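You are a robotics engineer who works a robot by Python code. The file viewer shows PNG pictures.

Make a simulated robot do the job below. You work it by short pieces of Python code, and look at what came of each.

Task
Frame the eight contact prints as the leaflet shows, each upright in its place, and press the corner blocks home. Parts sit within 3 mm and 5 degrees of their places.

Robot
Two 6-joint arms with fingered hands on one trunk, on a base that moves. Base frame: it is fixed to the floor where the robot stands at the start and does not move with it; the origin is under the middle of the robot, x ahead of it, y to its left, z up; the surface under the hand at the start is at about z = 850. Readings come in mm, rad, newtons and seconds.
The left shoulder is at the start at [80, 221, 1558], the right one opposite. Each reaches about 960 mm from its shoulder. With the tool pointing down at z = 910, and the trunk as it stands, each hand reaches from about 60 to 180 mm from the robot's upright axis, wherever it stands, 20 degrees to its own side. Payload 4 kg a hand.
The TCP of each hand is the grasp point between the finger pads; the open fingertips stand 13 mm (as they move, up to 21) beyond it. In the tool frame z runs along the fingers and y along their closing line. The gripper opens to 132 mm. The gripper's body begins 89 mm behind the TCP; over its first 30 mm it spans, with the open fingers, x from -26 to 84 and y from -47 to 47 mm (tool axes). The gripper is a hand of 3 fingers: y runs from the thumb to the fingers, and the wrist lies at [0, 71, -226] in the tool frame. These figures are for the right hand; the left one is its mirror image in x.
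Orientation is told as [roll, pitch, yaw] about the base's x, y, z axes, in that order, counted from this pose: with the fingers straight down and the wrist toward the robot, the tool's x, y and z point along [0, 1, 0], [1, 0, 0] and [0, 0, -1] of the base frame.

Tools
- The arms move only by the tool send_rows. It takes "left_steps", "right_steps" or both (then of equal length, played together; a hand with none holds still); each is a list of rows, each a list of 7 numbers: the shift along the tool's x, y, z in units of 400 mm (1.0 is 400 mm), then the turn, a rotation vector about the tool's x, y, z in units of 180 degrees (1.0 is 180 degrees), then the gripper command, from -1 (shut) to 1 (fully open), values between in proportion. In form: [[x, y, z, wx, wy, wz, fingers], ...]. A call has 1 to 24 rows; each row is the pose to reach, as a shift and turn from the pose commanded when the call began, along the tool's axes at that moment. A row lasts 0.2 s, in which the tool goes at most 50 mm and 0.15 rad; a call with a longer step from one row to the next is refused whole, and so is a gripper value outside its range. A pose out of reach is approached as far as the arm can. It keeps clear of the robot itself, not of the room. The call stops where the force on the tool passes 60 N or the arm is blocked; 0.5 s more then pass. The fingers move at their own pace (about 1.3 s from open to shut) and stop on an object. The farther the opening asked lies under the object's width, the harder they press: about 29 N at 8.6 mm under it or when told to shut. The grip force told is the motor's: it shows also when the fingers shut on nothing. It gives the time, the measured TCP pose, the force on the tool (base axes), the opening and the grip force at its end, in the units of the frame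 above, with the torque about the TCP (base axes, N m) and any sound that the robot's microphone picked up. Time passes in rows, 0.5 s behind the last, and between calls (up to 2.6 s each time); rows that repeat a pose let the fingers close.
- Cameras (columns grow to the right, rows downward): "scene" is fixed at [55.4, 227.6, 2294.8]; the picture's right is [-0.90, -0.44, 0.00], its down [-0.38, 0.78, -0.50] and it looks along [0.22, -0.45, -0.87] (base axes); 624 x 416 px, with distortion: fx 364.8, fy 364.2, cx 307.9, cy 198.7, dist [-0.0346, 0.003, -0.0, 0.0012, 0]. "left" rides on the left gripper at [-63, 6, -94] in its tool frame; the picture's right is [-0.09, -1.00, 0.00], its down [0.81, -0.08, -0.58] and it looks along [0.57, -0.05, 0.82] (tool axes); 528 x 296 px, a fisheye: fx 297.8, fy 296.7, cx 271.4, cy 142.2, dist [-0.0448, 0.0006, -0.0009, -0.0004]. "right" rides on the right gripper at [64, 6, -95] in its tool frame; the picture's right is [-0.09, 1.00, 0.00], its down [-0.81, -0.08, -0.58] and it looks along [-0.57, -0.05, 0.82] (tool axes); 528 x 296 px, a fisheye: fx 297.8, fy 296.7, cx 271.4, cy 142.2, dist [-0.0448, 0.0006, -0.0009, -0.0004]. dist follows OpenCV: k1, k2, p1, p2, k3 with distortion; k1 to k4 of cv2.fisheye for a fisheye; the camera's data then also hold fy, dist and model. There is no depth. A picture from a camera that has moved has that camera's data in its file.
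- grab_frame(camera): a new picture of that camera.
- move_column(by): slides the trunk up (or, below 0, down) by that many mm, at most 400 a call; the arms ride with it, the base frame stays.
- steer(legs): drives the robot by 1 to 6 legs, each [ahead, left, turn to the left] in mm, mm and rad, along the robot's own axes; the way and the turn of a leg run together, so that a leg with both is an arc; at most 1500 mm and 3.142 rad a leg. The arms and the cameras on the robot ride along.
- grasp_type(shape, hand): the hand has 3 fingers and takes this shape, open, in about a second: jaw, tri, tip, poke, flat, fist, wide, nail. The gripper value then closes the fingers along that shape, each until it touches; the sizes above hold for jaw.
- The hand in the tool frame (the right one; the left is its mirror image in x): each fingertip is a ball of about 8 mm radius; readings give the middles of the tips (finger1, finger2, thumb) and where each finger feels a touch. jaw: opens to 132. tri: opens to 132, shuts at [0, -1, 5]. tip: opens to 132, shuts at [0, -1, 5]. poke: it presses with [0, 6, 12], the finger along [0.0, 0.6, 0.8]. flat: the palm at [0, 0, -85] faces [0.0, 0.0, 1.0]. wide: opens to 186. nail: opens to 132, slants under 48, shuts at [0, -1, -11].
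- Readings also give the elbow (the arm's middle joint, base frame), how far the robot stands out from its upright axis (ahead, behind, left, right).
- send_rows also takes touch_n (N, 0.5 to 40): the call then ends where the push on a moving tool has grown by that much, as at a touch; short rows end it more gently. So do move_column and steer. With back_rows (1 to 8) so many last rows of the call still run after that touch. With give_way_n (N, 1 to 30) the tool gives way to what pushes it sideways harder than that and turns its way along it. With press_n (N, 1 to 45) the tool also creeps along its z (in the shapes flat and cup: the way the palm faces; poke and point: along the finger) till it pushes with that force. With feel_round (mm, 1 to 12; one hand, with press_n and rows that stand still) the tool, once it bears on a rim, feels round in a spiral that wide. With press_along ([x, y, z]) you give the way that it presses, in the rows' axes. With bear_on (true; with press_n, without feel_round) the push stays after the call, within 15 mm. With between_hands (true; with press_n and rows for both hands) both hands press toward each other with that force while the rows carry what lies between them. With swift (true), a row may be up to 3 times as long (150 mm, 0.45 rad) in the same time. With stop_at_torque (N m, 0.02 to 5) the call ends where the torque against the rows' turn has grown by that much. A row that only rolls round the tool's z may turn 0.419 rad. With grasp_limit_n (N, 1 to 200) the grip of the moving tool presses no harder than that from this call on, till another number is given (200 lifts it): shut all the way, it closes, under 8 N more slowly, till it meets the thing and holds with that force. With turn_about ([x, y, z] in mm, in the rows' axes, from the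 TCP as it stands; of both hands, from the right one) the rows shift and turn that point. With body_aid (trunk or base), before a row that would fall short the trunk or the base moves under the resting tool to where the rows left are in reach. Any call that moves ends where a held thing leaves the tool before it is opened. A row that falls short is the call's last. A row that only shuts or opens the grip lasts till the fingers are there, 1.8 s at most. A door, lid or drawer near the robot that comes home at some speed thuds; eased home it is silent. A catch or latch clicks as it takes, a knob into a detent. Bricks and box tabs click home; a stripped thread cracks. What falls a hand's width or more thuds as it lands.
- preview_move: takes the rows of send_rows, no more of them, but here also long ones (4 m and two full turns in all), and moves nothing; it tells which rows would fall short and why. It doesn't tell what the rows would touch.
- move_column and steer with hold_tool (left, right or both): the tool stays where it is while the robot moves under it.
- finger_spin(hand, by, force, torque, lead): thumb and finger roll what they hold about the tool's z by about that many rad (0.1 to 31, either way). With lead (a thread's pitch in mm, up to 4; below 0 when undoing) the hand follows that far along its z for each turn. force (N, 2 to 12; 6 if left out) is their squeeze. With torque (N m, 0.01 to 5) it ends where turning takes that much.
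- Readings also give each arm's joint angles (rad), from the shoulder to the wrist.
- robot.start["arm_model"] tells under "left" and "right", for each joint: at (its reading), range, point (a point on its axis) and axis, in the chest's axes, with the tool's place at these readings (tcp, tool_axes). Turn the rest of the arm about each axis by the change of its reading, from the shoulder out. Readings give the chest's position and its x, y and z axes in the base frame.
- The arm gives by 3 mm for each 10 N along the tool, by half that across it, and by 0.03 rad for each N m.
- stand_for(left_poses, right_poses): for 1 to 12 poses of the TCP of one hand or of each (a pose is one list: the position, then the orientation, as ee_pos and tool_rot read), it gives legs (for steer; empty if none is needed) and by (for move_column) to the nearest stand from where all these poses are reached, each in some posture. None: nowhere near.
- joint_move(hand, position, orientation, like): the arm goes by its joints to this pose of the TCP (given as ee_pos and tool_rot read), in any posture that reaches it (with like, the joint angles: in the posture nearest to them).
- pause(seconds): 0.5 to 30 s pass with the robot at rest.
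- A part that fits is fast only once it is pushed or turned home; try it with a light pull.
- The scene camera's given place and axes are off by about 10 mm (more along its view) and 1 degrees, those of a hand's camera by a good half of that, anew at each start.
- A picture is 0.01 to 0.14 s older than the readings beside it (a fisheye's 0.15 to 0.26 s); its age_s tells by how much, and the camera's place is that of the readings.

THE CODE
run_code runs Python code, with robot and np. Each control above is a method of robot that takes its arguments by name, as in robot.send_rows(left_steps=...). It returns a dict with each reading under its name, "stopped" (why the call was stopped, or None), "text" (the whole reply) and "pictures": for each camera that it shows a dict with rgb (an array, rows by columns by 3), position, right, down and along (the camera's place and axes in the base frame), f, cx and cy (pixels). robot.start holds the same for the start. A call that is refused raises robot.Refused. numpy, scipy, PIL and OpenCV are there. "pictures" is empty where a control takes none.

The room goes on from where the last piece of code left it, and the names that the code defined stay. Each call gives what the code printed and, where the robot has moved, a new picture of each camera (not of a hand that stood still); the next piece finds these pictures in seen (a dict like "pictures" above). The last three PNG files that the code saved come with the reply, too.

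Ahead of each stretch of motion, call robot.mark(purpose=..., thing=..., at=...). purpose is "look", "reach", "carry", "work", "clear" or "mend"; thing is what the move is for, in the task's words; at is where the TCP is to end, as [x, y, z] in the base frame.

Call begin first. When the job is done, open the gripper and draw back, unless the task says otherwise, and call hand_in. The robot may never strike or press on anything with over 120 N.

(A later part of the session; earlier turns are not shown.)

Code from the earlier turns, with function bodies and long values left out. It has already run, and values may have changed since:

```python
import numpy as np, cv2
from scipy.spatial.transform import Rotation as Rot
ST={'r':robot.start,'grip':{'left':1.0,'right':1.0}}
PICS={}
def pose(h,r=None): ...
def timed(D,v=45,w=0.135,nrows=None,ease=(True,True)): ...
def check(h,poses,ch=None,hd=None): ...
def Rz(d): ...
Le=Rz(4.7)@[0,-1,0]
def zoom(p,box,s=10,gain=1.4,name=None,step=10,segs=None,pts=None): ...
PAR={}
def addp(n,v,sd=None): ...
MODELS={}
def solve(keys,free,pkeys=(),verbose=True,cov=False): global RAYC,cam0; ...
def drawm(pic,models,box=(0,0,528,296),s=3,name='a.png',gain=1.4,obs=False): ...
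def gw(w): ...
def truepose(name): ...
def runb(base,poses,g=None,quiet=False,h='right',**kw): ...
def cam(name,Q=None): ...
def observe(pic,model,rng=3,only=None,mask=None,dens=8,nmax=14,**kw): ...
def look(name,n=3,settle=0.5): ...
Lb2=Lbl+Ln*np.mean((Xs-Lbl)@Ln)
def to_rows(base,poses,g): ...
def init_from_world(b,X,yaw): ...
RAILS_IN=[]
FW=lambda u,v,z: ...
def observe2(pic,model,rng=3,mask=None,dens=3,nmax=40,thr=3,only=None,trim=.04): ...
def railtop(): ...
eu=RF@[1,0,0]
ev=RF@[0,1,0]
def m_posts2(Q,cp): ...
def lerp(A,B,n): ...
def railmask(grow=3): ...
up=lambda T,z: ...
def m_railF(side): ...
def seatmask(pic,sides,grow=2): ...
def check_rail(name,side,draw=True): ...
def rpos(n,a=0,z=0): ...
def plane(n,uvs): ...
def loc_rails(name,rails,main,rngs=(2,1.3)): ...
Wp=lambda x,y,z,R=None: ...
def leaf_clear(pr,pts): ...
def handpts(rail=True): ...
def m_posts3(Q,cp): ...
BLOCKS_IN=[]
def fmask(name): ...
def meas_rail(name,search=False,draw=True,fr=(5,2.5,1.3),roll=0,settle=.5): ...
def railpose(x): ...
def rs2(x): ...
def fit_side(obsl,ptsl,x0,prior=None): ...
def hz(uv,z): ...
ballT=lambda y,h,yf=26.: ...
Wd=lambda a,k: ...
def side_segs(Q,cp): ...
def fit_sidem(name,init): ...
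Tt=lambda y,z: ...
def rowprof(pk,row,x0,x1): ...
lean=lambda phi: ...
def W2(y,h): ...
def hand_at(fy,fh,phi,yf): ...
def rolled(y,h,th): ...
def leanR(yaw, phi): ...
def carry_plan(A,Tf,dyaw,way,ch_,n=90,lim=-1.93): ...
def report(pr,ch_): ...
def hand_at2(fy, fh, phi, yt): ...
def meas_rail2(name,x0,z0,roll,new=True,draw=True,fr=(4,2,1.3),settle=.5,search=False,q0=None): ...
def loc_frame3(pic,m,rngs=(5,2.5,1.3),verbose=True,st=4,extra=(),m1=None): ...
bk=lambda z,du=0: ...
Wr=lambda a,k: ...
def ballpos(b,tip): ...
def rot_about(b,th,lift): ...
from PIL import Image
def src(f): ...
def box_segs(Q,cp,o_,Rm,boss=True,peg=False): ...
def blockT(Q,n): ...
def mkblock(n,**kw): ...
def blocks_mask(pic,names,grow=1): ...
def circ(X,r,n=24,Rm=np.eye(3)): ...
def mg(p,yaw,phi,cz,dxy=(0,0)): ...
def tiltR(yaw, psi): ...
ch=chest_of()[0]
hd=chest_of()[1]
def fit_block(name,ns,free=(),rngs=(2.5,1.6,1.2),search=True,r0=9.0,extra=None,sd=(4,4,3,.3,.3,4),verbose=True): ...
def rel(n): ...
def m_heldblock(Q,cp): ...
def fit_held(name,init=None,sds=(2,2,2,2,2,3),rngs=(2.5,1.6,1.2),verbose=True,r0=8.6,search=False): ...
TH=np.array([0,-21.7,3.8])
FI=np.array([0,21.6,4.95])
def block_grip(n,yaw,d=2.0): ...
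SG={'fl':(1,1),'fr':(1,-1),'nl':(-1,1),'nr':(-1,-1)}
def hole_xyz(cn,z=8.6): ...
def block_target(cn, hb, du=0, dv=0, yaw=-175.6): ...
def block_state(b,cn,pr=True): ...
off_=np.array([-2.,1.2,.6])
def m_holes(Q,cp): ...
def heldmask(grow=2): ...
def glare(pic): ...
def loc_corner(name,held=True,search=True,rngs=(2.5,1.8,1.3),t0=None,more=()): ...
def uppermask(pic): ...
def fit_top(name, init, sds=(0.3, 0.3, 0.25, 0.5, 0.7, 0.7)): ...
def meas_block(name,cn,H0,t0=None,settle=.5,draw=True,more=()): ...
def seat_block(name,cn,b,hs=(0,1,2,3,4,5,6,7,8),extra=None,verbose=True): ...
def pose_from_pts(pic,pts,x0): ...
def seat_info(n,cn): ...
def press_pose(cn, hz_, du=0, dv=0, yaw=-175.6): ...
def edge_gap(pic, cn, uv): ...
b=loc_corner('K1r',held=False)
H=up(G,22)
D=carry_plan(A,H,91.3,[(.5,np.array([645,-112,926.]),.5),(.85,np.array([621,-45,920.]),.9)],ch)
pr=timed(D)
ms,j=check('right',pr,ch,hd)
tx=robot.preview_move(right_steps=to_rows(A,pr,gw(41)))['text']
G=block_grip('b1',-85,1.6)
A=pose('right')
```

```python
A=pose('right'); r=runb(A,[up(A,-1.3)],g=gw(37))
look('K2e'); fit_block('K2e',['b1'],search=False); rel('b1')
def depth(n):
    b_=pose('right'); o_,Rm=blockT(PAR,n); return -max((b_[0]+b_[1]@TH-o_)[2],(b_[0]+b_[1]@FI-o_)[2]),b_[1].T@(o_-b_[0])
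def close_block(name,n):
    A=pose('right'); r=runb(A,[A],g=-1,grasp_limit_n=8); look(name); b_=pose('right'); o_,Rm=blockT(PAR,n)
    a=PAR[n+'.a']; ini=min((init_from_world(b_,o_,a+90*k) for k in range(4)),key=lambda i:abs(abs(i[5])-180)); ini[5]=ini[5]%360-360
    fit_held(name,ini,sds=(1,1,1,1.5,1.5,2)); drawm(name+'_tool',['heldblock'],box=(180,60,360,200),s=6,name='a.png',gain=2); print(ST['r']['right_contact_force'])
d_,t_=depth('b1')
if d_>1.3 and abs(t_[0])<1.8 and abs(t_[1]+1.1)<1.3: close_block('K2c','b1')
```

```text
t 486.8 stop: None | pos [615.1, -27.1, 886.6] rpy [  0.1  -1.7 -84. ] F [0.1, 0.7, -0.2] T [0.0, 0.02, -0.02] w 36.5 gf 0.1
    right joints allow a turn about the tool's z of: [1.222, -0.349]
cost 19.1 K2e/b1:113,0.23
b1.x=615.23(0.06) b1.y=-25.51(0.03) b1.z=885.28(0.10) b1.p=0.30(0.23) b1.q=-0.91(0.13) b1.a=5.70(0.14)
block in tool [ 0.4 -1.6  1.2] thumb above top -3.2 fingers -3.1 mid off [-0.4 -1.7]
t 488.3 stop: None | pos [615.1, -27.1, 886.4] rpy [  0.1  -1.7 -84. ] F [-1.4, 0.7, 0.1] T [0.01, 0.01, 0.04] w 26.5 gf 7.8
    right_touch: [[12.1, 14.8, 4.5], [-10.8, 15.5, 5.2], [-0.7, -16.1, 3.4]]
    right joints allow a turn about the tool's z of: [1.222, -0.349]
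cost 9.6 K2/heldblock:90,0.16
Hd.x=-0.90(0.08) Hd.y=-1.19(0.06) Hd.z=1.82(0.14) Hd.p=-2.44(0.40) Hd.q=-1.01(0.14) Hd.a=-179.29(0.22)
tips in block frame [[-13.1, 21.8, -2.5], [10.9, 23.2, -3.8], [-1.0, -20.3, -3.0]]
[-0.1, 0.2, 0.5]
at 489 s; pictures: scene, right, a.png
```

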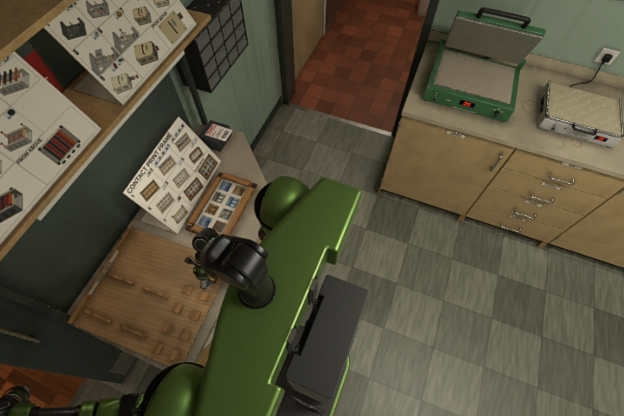

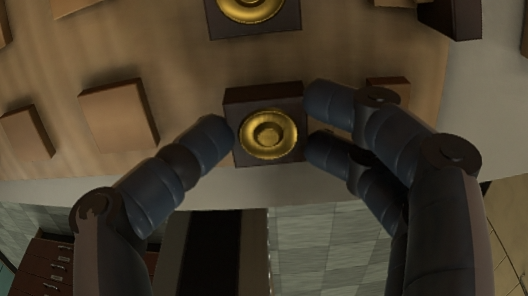

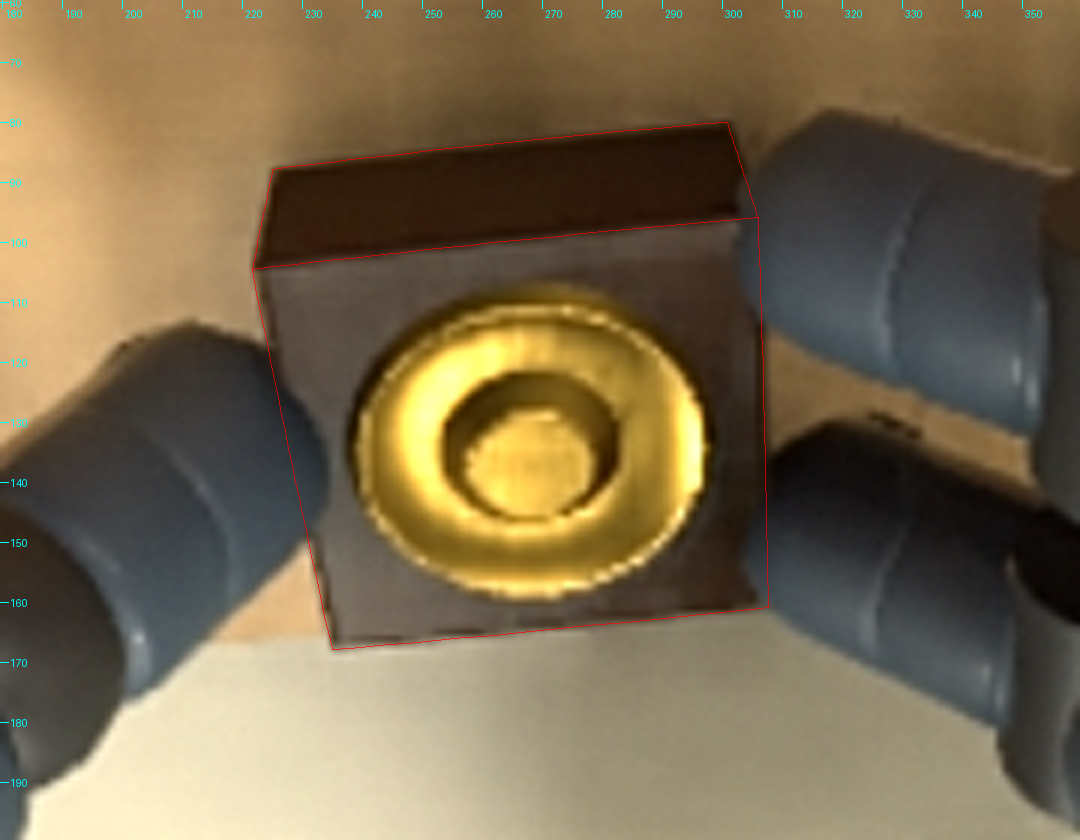

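```python
def shift(a,b_,box):
    x0,y0,x1,y1=box; f=lambda p:cv2.GaussianBlur(np.log(PICS[p]['rgb'].astype(np.float32).mean(2)+10),(0,0),.8)
    A_,B_=f(a),f(b_); W_=np.eye(2,3,dtype=np.float32); W_[:,2]=[x0,y0]
    cc,W_=cv2.findTransformECC(A_[y0:y1,x0:x1],B_,W_,cv2.MOTION_TRANSLATION,(3,100,1e-5),None,1); return (W_[:,2]-[x0,y0]).round(2),round(cc,3)
for a,b_ in(('K2e_right','K2c_right'),('K1f_right','K1c2_right')):
    print('near corner',shift(a,b_,(216,80,245,110)),'near edge',shift(a,b_,(240,74,296,102)),'far edge',shift(a,b_,(236,158,300,175)),'boss',shift(a,b_,(240,105,298,158)),'bg',shift(a,b_,(70,0,200,110)))
im=np.hstack([zoom(PICS[k],(210,70,325,178),s=8,gain=2,step=10) for k in('K2e_right','K2c_right')]); Image.fromarray(im).save('a.png')
```

```text
near corner (array([-0.67,  0.85]), 0.992) near edge (array([6.45, 0.25]), 0.988) far edge (array([-1.16,  1.06]), 0.989) boss (array([-0.13,  1.08]), 0.983) bg (array([ 0.14, -0.02]), 0.984)
near corner (array([-1.5 ,  0.78]), 0.991) near edge (array([1.73, 0.28]), 0.995) far edge (array([-1.46,  0.77]), 0.98) boss (array([-1.58,  0.55]), 0.942) bg (array([-1.23,  0.64]), 0.996)
at 489 s; pictures: a.png
```

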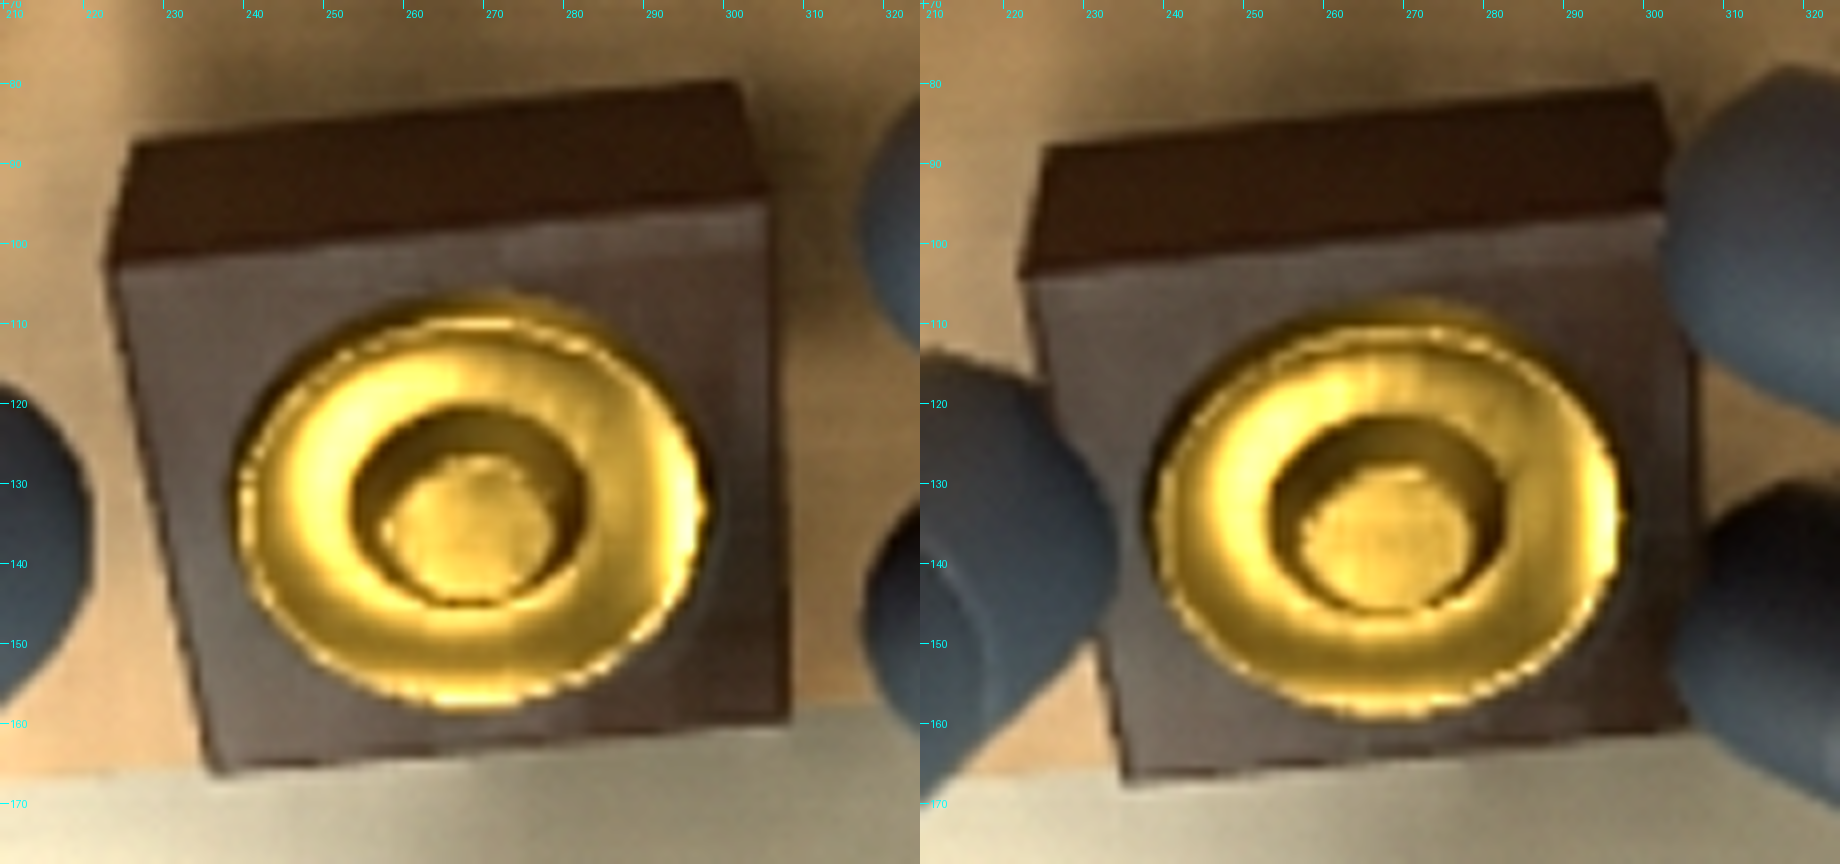

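```python
H0=[PAR['Hd.'+k] for k in 'xyzpqa']; H0[3]=-2.1; H0[4]=-.3; H0[5]=-179.6
for k,v in zip('xyzpqa',H0): PAR['Hd.'+k]=v
def plan_carry(cn,way,hb=35):
    A=pose('right'); Hh=block_target(cn,hb,-.2,.5); Hh=(Hh[0]-off_,Hh[1]); A1=up(A,13)
    dy=np.degrees(Rot.from_matrix(Hh[1]@A[1].T).as_rotvec()[2])
    D=carry_plan(A1,Hh,dy,way,ch); pr=[up(A,3),up(A,8),A1]+timed(D,ease=(False,True)); ms,j=check('right',pr,ch,hd)
    print(len(pr),ms.round(2),round(j,2),[int(np.degrees(np.arccos(-R[2,2]))) for p,R in pr],[int(p[2]) for p,R in pr],'leaf',leaf_clear(pr+[block_target(cn,7),block_target(cn,-1)],handpts(False)))
    tx=robot.preview_move(right_steps=to_rows(A,pr,-1))['text']; print(tx); return A,pr,tx.startswith('every row')
A=pose('right')
A,pr,ok=plan_carry('fr',[(.12,A[0]+[8,-16,36],.06),(.45,np.array([700,-220,936.]),.45),(.8,np.array([812,-405,934.]),.88)])
print(hole_xyz('fr'),Lb2,Le)
```

```text
17 [0.27 0.26 0.25 0.22 0.23 0.24 0.26 0.3  0.34 0.4  0.47 0.55 0.64 0.73 0.7  0.7  0.7 ] 0.19 [1, 1, 1, 1, 1, 1, 1, 1, 1, 1, 1, 1, 1, 2, 2, 2, 2] [889, 894, 899, 924, 929, 932, 934, 935, 935, 935, 935, 935, 934, 933, 929, 926, 924] leaf [223 225 228 226 219 192 175 163 151 140 123 105  86  67  50  37  32  19  15]
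every row is in reach
right fingertips at the last pose, as now bent (base frame): [[838.0, -487.0, 918.0], [836.0, -463.0, 917.0], [880.0, -471.0, 917.0]]
[ 858.64 -470.74  873.58] [ 873.99 -135.25  853.74] [ 0.08 -1.    0.  ]
at 489 s; pictures: scene
```

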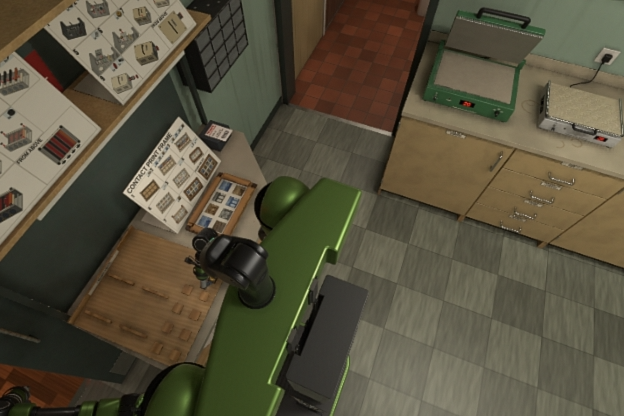

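```python
robot.mark(purpose="carry",thing="corner block",at=[float(x) for x in (block_target('fr',8)[0]-off_).round(0)])
r=runb(A,pr,g=-1)
look('K2h'); fit_held('K2h',H0,sds=(.5,.5,.5,.7,1,1)); b=loc_corner('K2h'); st=block_state(b,'fr')
drawm('K2h_right',['matF','post','holes'],name='a.png'); drawm('K2h_right',['post','holes'],box=(205,35,325,125),s=12,name='b.png',gain=2)
```

```text
t 493.6 stop: None | pos [857.5, -473.3, 922.4] rpy [  -0.7   -2.5 -175.3] F [0.0, 0.3, -0.6] T [0.05, -0.04, 0.0] w 26.3 gf 8.3
    right_touch: [[12.3, 15.5, 4.6], [-10.5, 14.2, 5.0], [0.0, -15.5, 3.9]]
    right joints allow a turn about the tool's z of: [0.524, -0.349]
cost 17.4 K2/heldblock:88,0.22
Hd.x=-1.02(0.08) Hd.y=-1.24(0.06) Hd.z=2.25(0.15) Hd.p=-2.68(0.35) Hd.q=-1.03(0.16) Hd.a=-179.27(0.20)
tips in block frame [[-13.2, 21.9, -2.0], [10.8, 23.3, -3.3], [-1.1, -20.3, -2.6]]
cost 59.3 K2h/matF:180,0.29 K2h/post:34,0.09 K2h/holes:50,0.24

true-reading [-3.2  1.8  0.1]
peg tip [-2.97  0.5  24.84] underside [-3.01  0.54 32.64] yaw -0.4 tilt [-0.3  0.3]
at 494 s; pictures: scene, right, a.png, b.png
```

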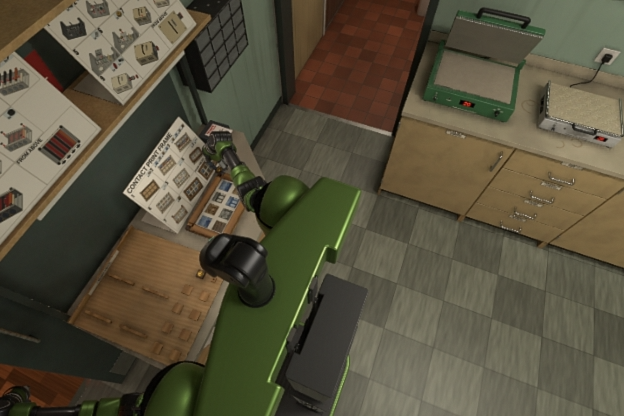

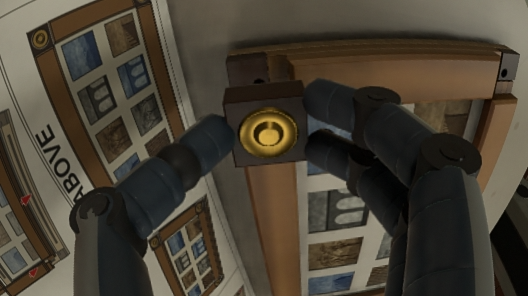

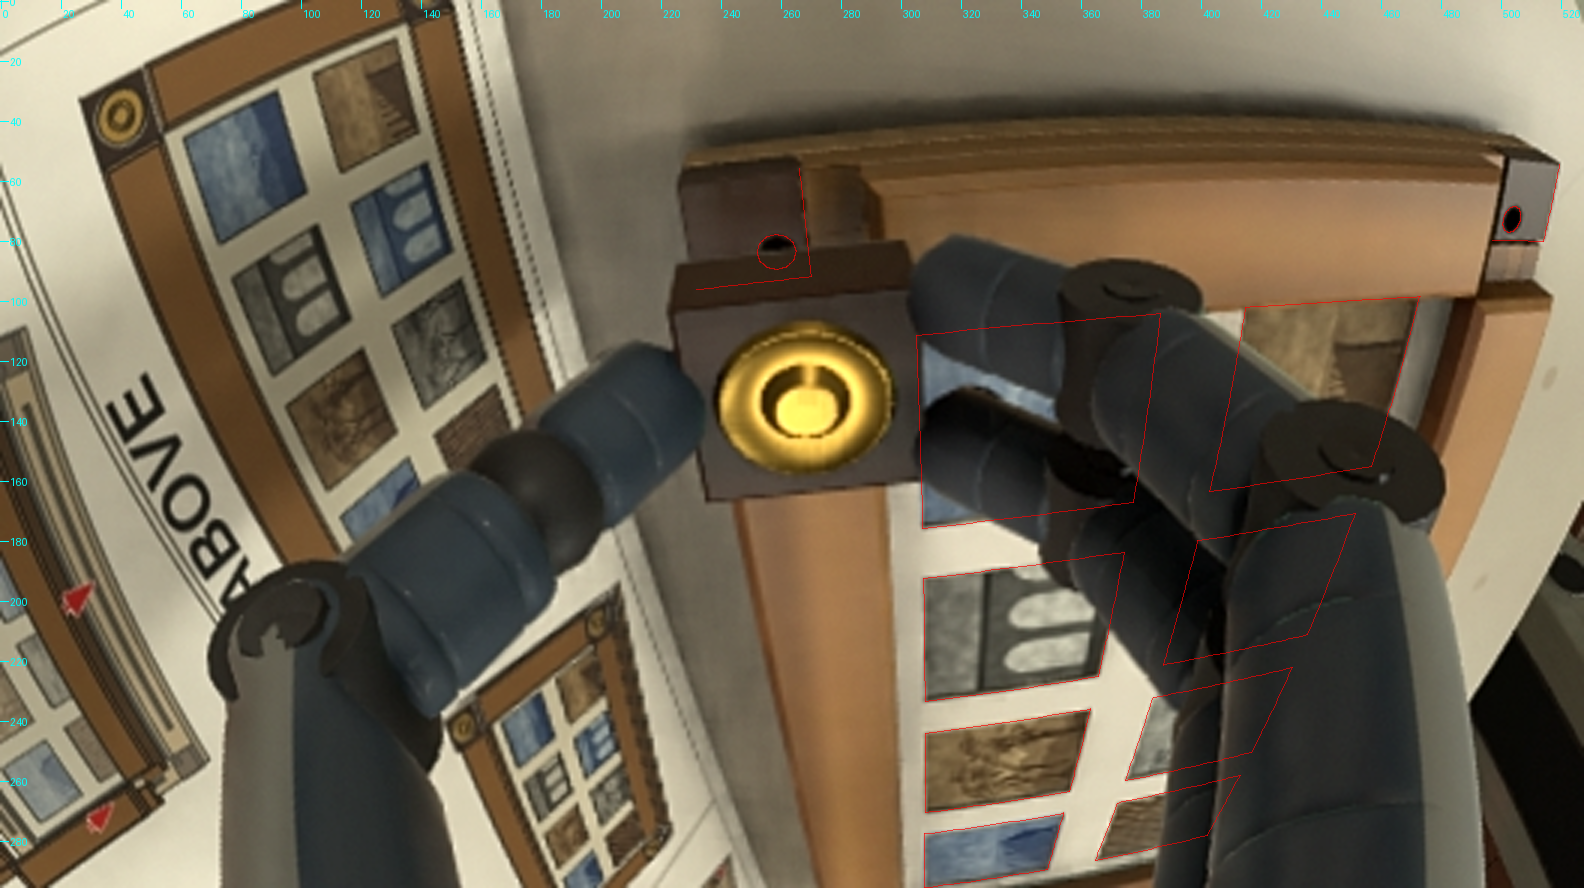

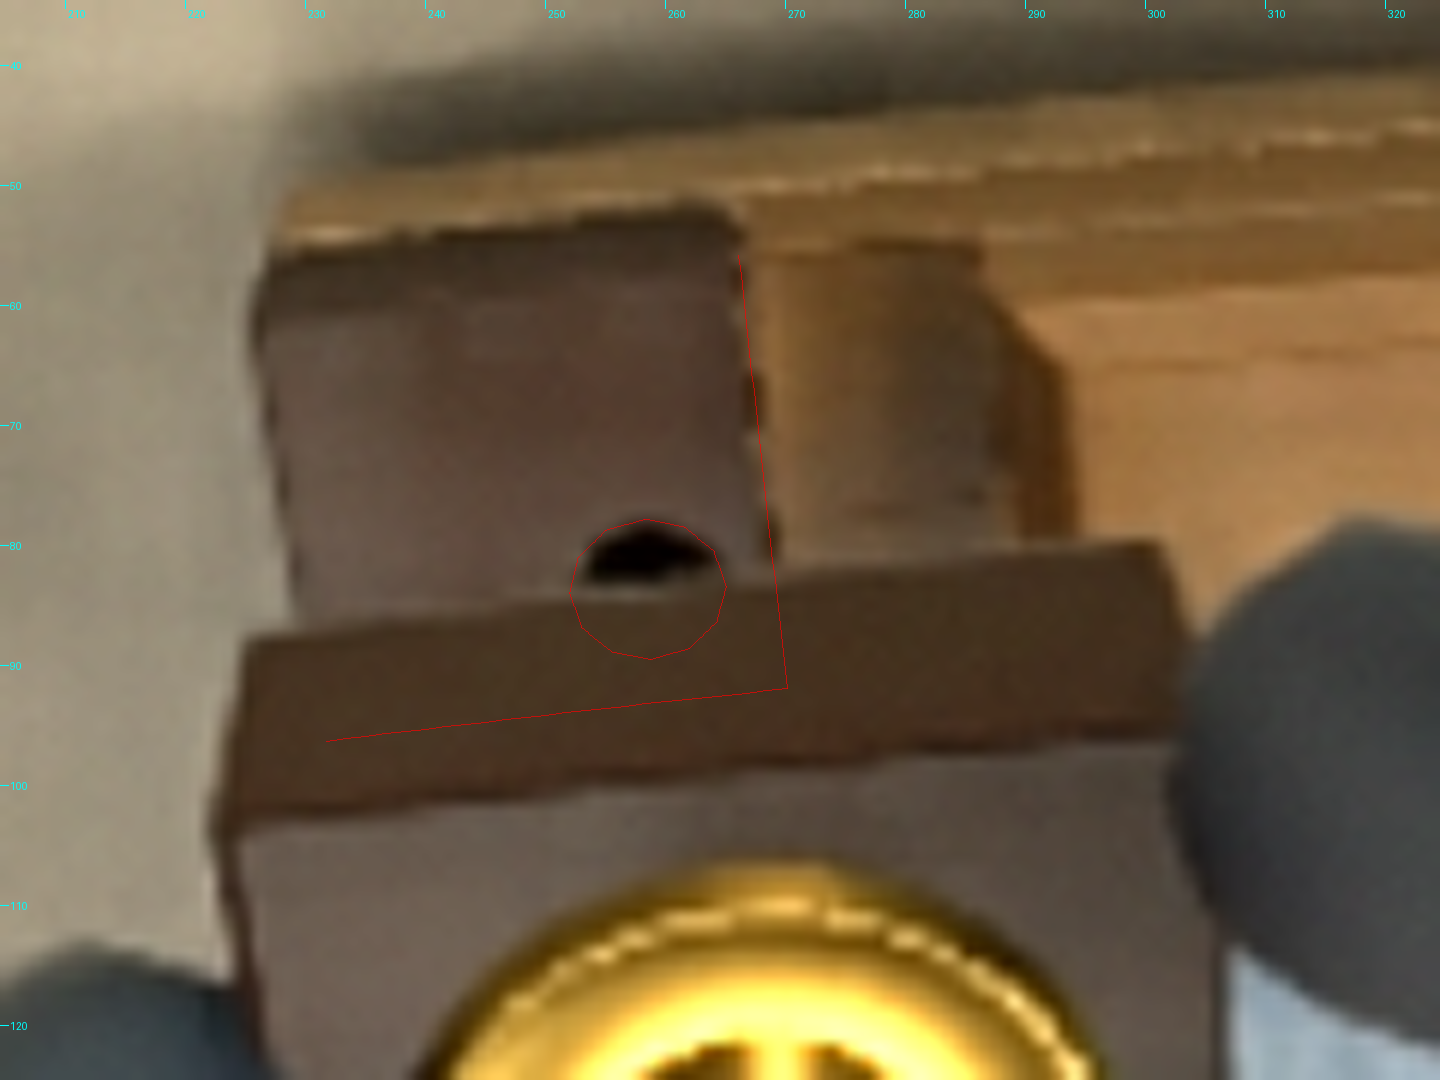

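```python
H0=[-.95,-1.22,2.1,-2.4,-.7,-179.4]
for k,v in zip('xyzpqa',H0): PAR['Hd.'+k]=v
T=block_target('fr',12.3,.2,.4)
r=runb(b,[lerp(b,up(T,10),2)[0],up(T,10),up(T,4),up(T,1),T])
b,st=meas_block('K2l','fr',H0,t0=np.array([-3,1.8,.1])); drawm('K2l_right',['matF','post','holes'],name='b.png')
```

```text
t 495.6 stop: None | pos [862.0, -471.1, 901.3] rpy [  -0.5   -2.1 -175.3] F [0.0, 1.0, 0.1] T [0.0, 0.0, -0.01] w 26.5 gf 7.7
    right_touch: [[12.2, 15.0, 5.4], [-10.0, 14.2, 4.8], [-0.2, -16.4, 4.5]]
    right joints allow a turn about the tool's z of: [0.524, -0.175]
cost 8.6 K2/heldblock:55,0.22
Hd.x=-0.90(0.11) Hd.y=-1.70(0.05) Hd.z=2.11(0.18) Hd.p=-2.30(0.35) Hd.q=-0.53(0.21) Hd.a=-178.97(0.21)
cost 15.1 K2l/matF:134,0.15 K2l/post:3,0.45 K2l/holes:2,0.16

true-reading [-3.8  0.9  0.2]
peg tip [1.26 1.48 3.68] underside [ 1.21  1.5  11.48] yaw -0.8 tilt [-0.3  0.1]
F [-0.3, 0.1, 0.6] T [0.01, 0.02, -0.01]
at 496 s; pictures: scene, right, a.png, b.png
```

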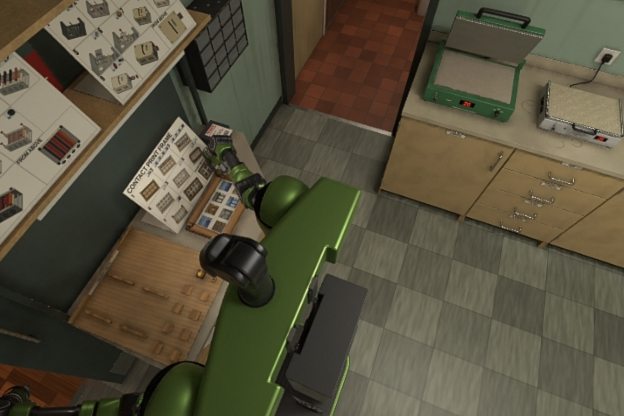

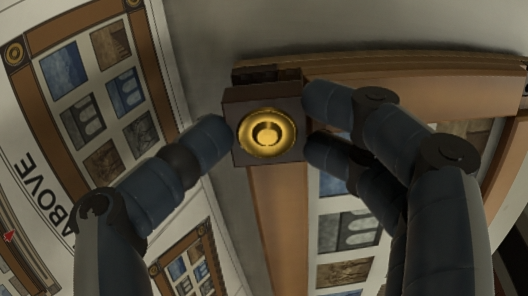

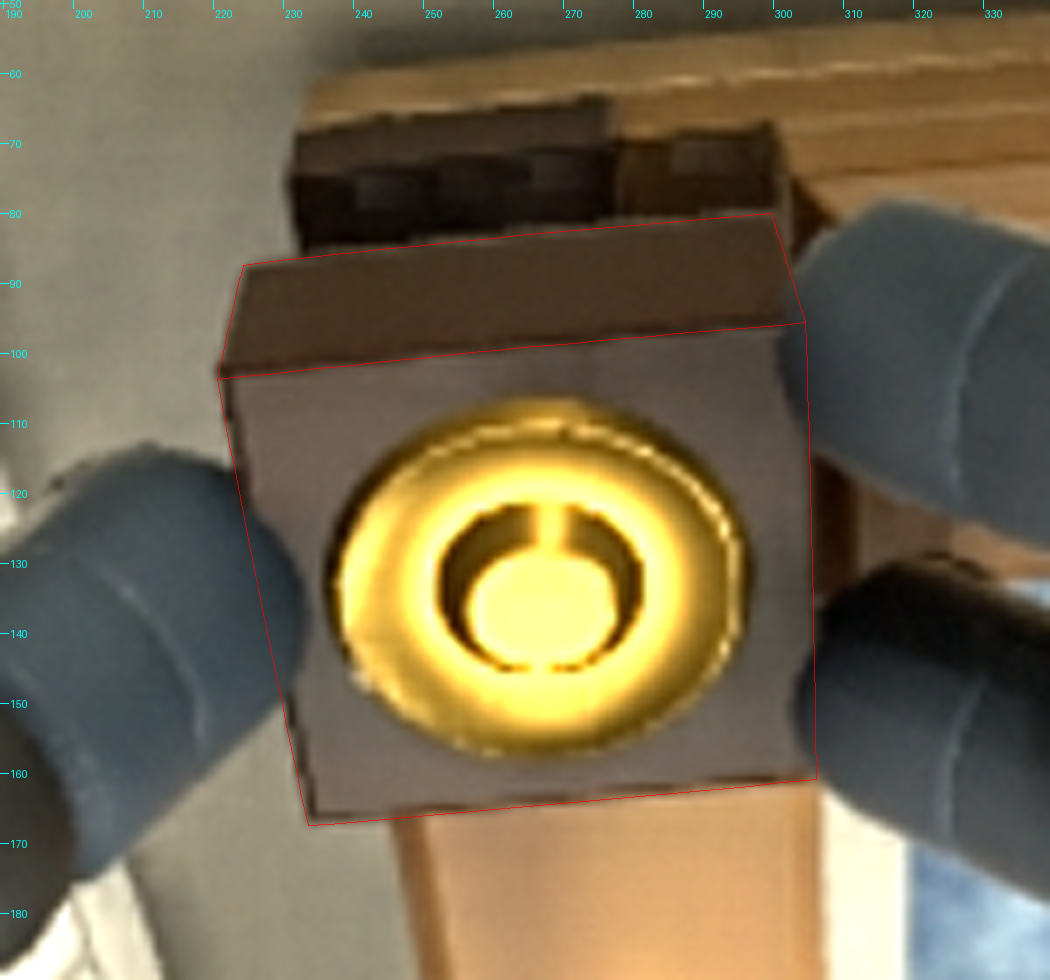

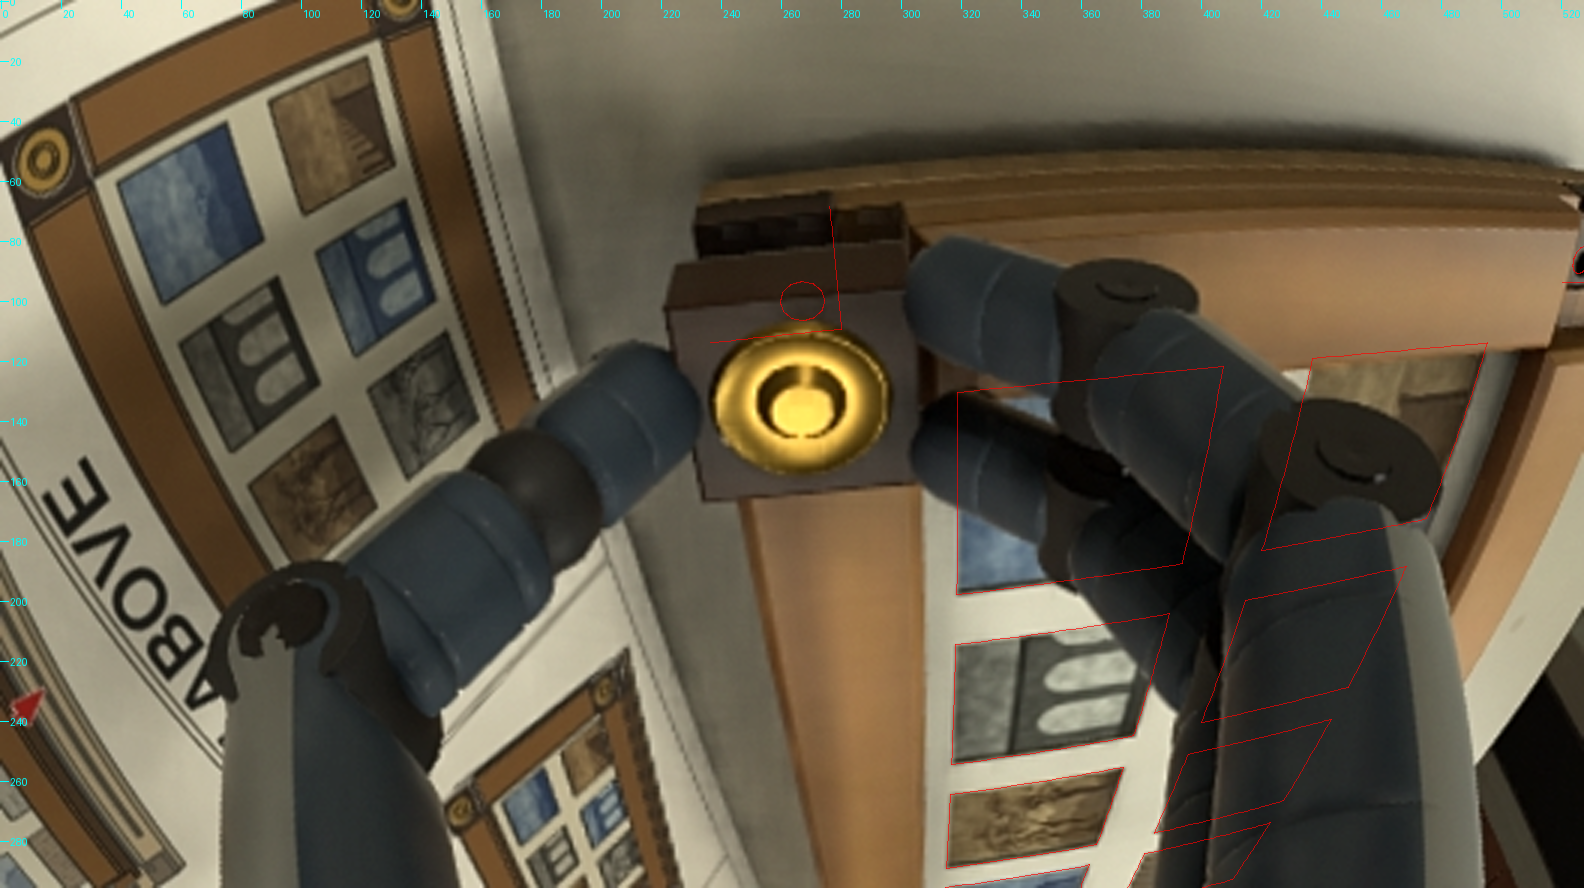

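```python
addp('Q.pv',15.2,.5); addp('Q.pu',15.2,.5); addp('Q.pi',5.55,.5); addp('Q.bv',15.2,.5)
def m_postR(Q,cp):
    out={}
    for su in(1,-1):
        if '%d-1'%su in BLOCKS_IN: continue
        W=lambda a,c_,z:FW(su*(Q['F.hu']+a),-(Q['F.hv']+c_),z)
        out['b%d'%su]=(W(-5,Q['Q.pv'],0),W(14.5,Q['Q.pv'],0),-ev,1)
        out['o%d'%su]=(W(Q['Q.pu'],14.5,8.6),W(Q['Q.pu'],-5,8.6),su*eu,1)
        out['i%d'%su]=(W(-Q['Q.pi'],Q['Q.pv'],1),W(-Q['Q.pi'],Q['Q.pv'],7.5),-su*eu,1)
    out['base']=(FW(-90,-(Q['F.hv']+Q['Q.bv']),-14.5),FW(90,-(Q['F.hv']+Q['Q.bv']),-14.5),-ev,-1)
    return out
MODELS['postR']=m_postR
pic='K2h_right'
for rng in(2,1.3): observe2(pic,'postR',rng,mask=fmask('K2h')|heldmask(1),thr=2.5,dens=1.2,nmax=60); solve([(pic,'postR')],['Q.*'],verbose=rng==1.3)
b=loc_corner('K2l',t0=np.array([-3,1.8,.1]),more=('postR',)); st=block_state(b,'fr')
drawm('K2h_right',['postR','holes'],box=(205,30,345,125),s=9,name='a.png',gain=2); drawm('K2l_right',['postR','holes'],box=(205,30,345,125),s=9,name='b.png',gain=2)
```

```text
cost 29.0 K2h/postR:122,0.26
Q.pv=14.97(0.05) Q.pu=15.42(0.06) Q.pi=5.48(0.10) Q.bv=13.71(0.03)
cost 37.0 K2l/matF:134,0.16 K2l/post:4,0.34 K2l/holes:3,1.12 K2l/postR:78,0.15

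true-reading [-3.7  0.1  1.2]
peg tip [1.4  0.6  4.69] underside [ 1.33  0.64 12.49] yaw -0.8 tilt [-0.5  0.3]
at 496 s; pictures: a.png, b.png
```

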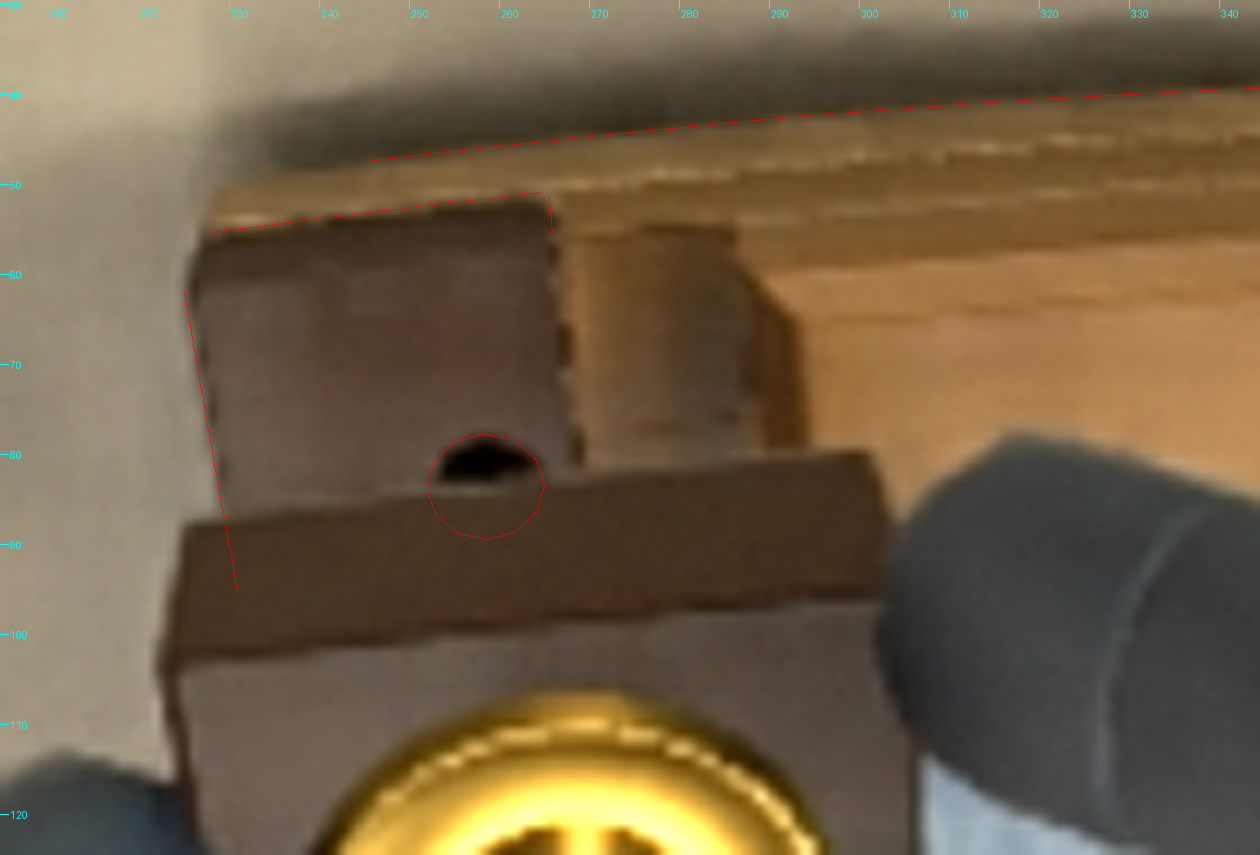

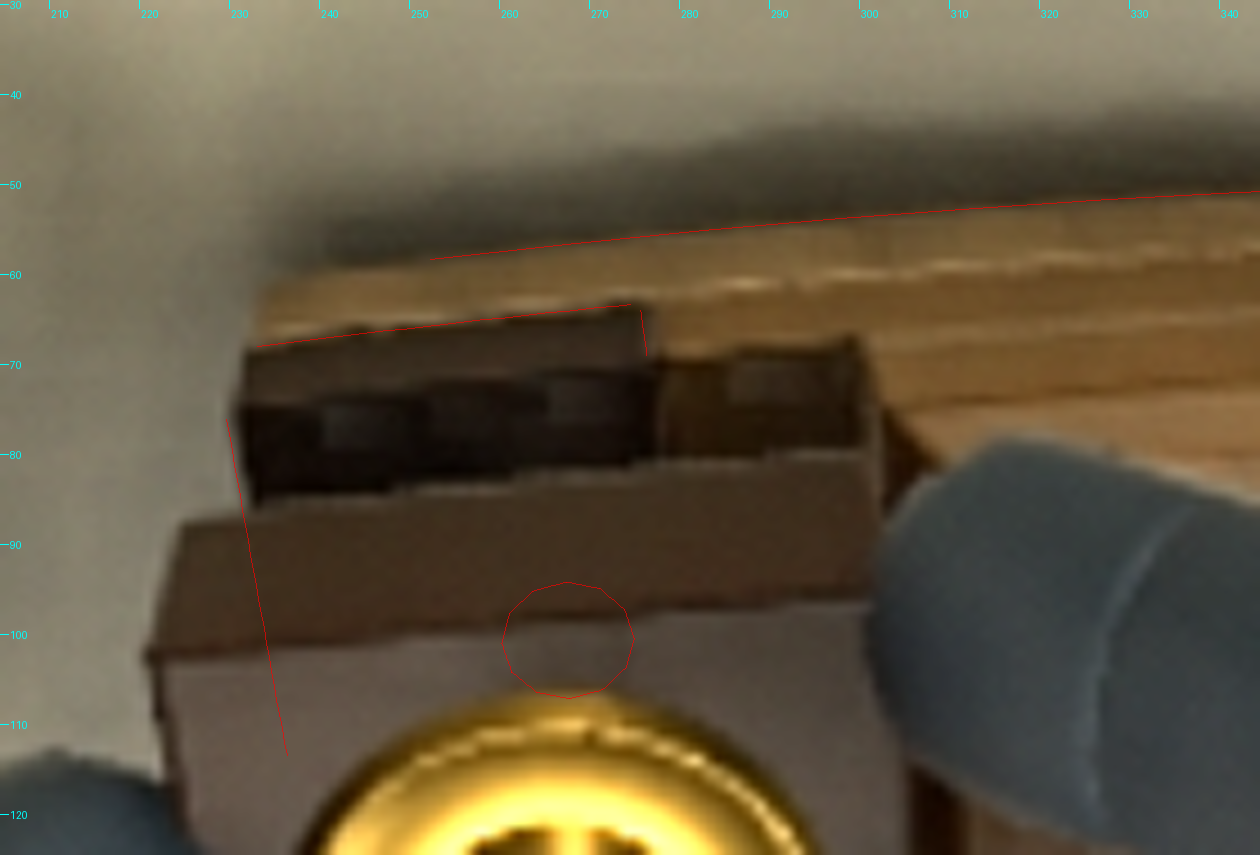

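```python
addp('Q.bz',-13.,2.)
def m_postR(Q,cp):
    out={}
    for su in(1,-1):
        if '%d-1'%su in BLOCKS_IN: continue
        W=lambda a,c_,z:FW(su*(Q['F.hu']+a),-(Q['F.hv']+c_),z)
        out['b%d'%su]=(W(-5,Q['Q.pv'],0),W(14.5,Q['Q.pv'],0),-ev,1)
        out['o%d'%su]=(W(Q['Q.pu'],14.5,8.6),W(Q['Q.pu'],-5,8.6),su*eu,1)
    out['base']=(FW(-90,-(Q['F.hv']+Q['Q.bv']),Q['Q.bz']),FW(90,-(Q['F.hv']+Q['Q.bv']),Q['Q.bz']),-ev,-1)
    return out
MODELS['postR']=m_postR; addp('Q.bv',15.0,.3); addp('Q.bz',-12,2.)
for sd_ in('right','far'):
    for k,s in zip('uvzpqa',(.6,.6,.3,.4,.15,.15)): addp('P'+sd_+'.'+k,PAR['P'+sd_+'.'+k],s)
print({k:round(float(v),2) for k,v in PAR.items() if k.startswith(('Pright','Pfar'))})
def joint(names,rails,rngs=(1.8,1.2),extra=('Q.*',),mods=('postR',)):
    for rng in rngs:
        ks=[]
        for nm in names:
            pic=nm+'_right'; fm=fmask(nm)|glare(pic); hm=heldmask(1); sm=seatmask(pic,RAILS_IN,2); up_=uppermask(pic)
            observe(pic,'matF',rng,mask=fm|hm|sm,thr=8,dens=3,trim=.08); observe2(pic,'holes',min(rng,1.3),mask=fm|heldmask(0)|up_,thr=2,dens=1,trim=.15); ks+=[(pic,'matF'),(pic,'holes')]
            for mm in mods: observe2(pic,mm,rng,mask=fm|hm,thr=2.5,dens=1.5,nmax=60); ks.append((pic,mm))
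            for sd_ in rails: observe2(pic,'P'+sd_,rng,mask=fm|hm|blocksmask(pic),thr=3,dens=3,nmax=60,only=lambda s:s[0] in 'tso' ); ks.append((pic,'P'+sd_))
        solve(ks,[nm+'_right.*' for nm in names]+['P'+s+'.*' for s in rails]+list(extra),verbose=rng==rngs[-1])
    for nm in names: b=truepose(nm+'_right'); print(nm,'true-reading',(b[0]-PICS[nm+'_right']['tcp']).round(2))
    return b
def blocksmask(pic): return blocks_mask(pic,['S'+cn for cn,(su,sv) in SG.items() if '%d%d'%(su,sv) in BLOCKS_IN],2)
print(list(MODELS['Pright'](PAR,cam('K2l_right')['position']).keys()),list(MODELS['Pfar'](PAR,cam('K2l_right')['position']).keys()))
b=joint(['K2h','K2l'],[]); st=block_state(b,'fr')
drawm('K2l_right',['postR','Pright','Pfar'],box=(200,30,528,296),s=4,name='a.png',gain=2)
```

```text
{'Pright.u': 0.55, 'Pright.v': -144.85, 'Pright.z': -0.04, 'Pright.p': -0.76, 'Pright.q': -0.46, 'Pright.a': -0.04, 'Pfar.u': 83.67, 'Pfar.v': 2.45, 'Pfar.z': -0.78, 'Pfar.p': -0.36, 'Pfar.q': -0.08, 'Pfar.a': 89.87}
['s1', 'es1', 'nt1', 's-1', 'b-1', 'et-1', 't-1'] ['s1', 'et1', 's-1', 'es-1', 'eb-1', 'nt-1', 'nb-1', 'nc-1', 't1', 't-1']
cost 73.9 K2h/matF:180,0.16 K2h/holes:46,0.23 K2h/postR:100,0.12 K2l/matF:134,0.14 K2l/holes:3,0.53 K2l/postR:78,0.12
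Q.pv=14.94(0.07) Q.pu=14.98(0.08) Q.pi=5.55(0.50) Q.bv=14.95(0.26) Q.bz=-10.01(0.82)
K2h true-reading [-3.75  1.77 -0.11]
K2l true-reading [-3.86  0.45  0.59]
peg tip [1.22 1.   4.09] underside [ 1.16  1.02 11.89] yaw -0.9 tilt [-0.5  0.2]
at 496 s; pictures: a.png
```

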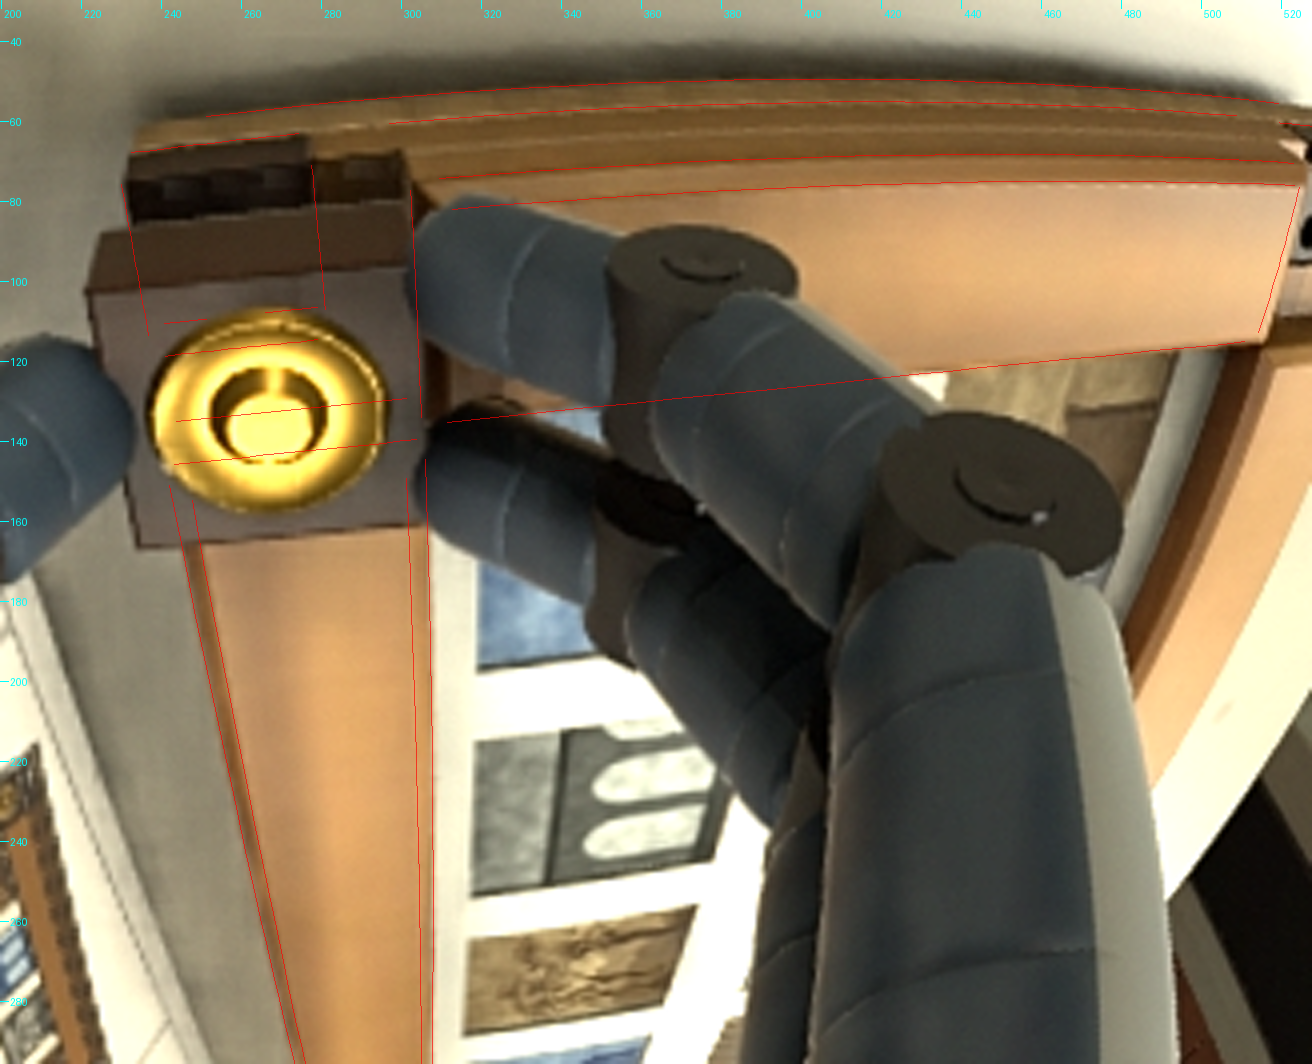

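```python
R_=Rz(.7)@b[1]; p_=b[0]-1.1*eu-.55*ev
r=runb(b,[(p_+[0,0,-z],R_) for z in(.8,1.8,2.8,3.6,4.4)],touch_n=2.0)
b,st=meas_block('K2m','fr',H0,t0=np.array([-3.8,.8,.3]),more=('postR',))
```

```text
t 497.7 stop: None | pos [860.2, -474.4, 898.4] rpy [  -0.6   -2.1 -174.7] F [0.6, -0.1, 0.2] T [0.04, 0.01, -0.02] w 26.5 gf 8.3
    right_touch: [[11.9, 15.7, 5.1], [-11.4, 14.6, 5.3], [0.1, -15.9, 3.7]]
    right joints allow a turn about the tool's z of: [0.524, -0.175]
cost 9.3 K2/heldblock:55,0.23
Hd.x=-0.91(0.12) Hd.y=-1.71(0.06) Hd.z=1.99(0.18) Hd.p=-2.26(0.35) Hd.q=-0.28(0.22) Hd.a=-178.85(0.22)
cost 16.4 K2m/matF:136,0.14 K2m/holes:2,0.70 K2m/postR:72,0.16

true-reading [-3.4  2.2  0.1]
peg tip [-0.22 -0.34  0.84] underside [-0.25 -0.36  8.64] yaw -0.3 tilt [-0.2 -0.1]
F [-1.6, 0.3, 1.6] T [0.0, 0.01, 0.02]
at 498 s; pictures: scene, right, a.png
```

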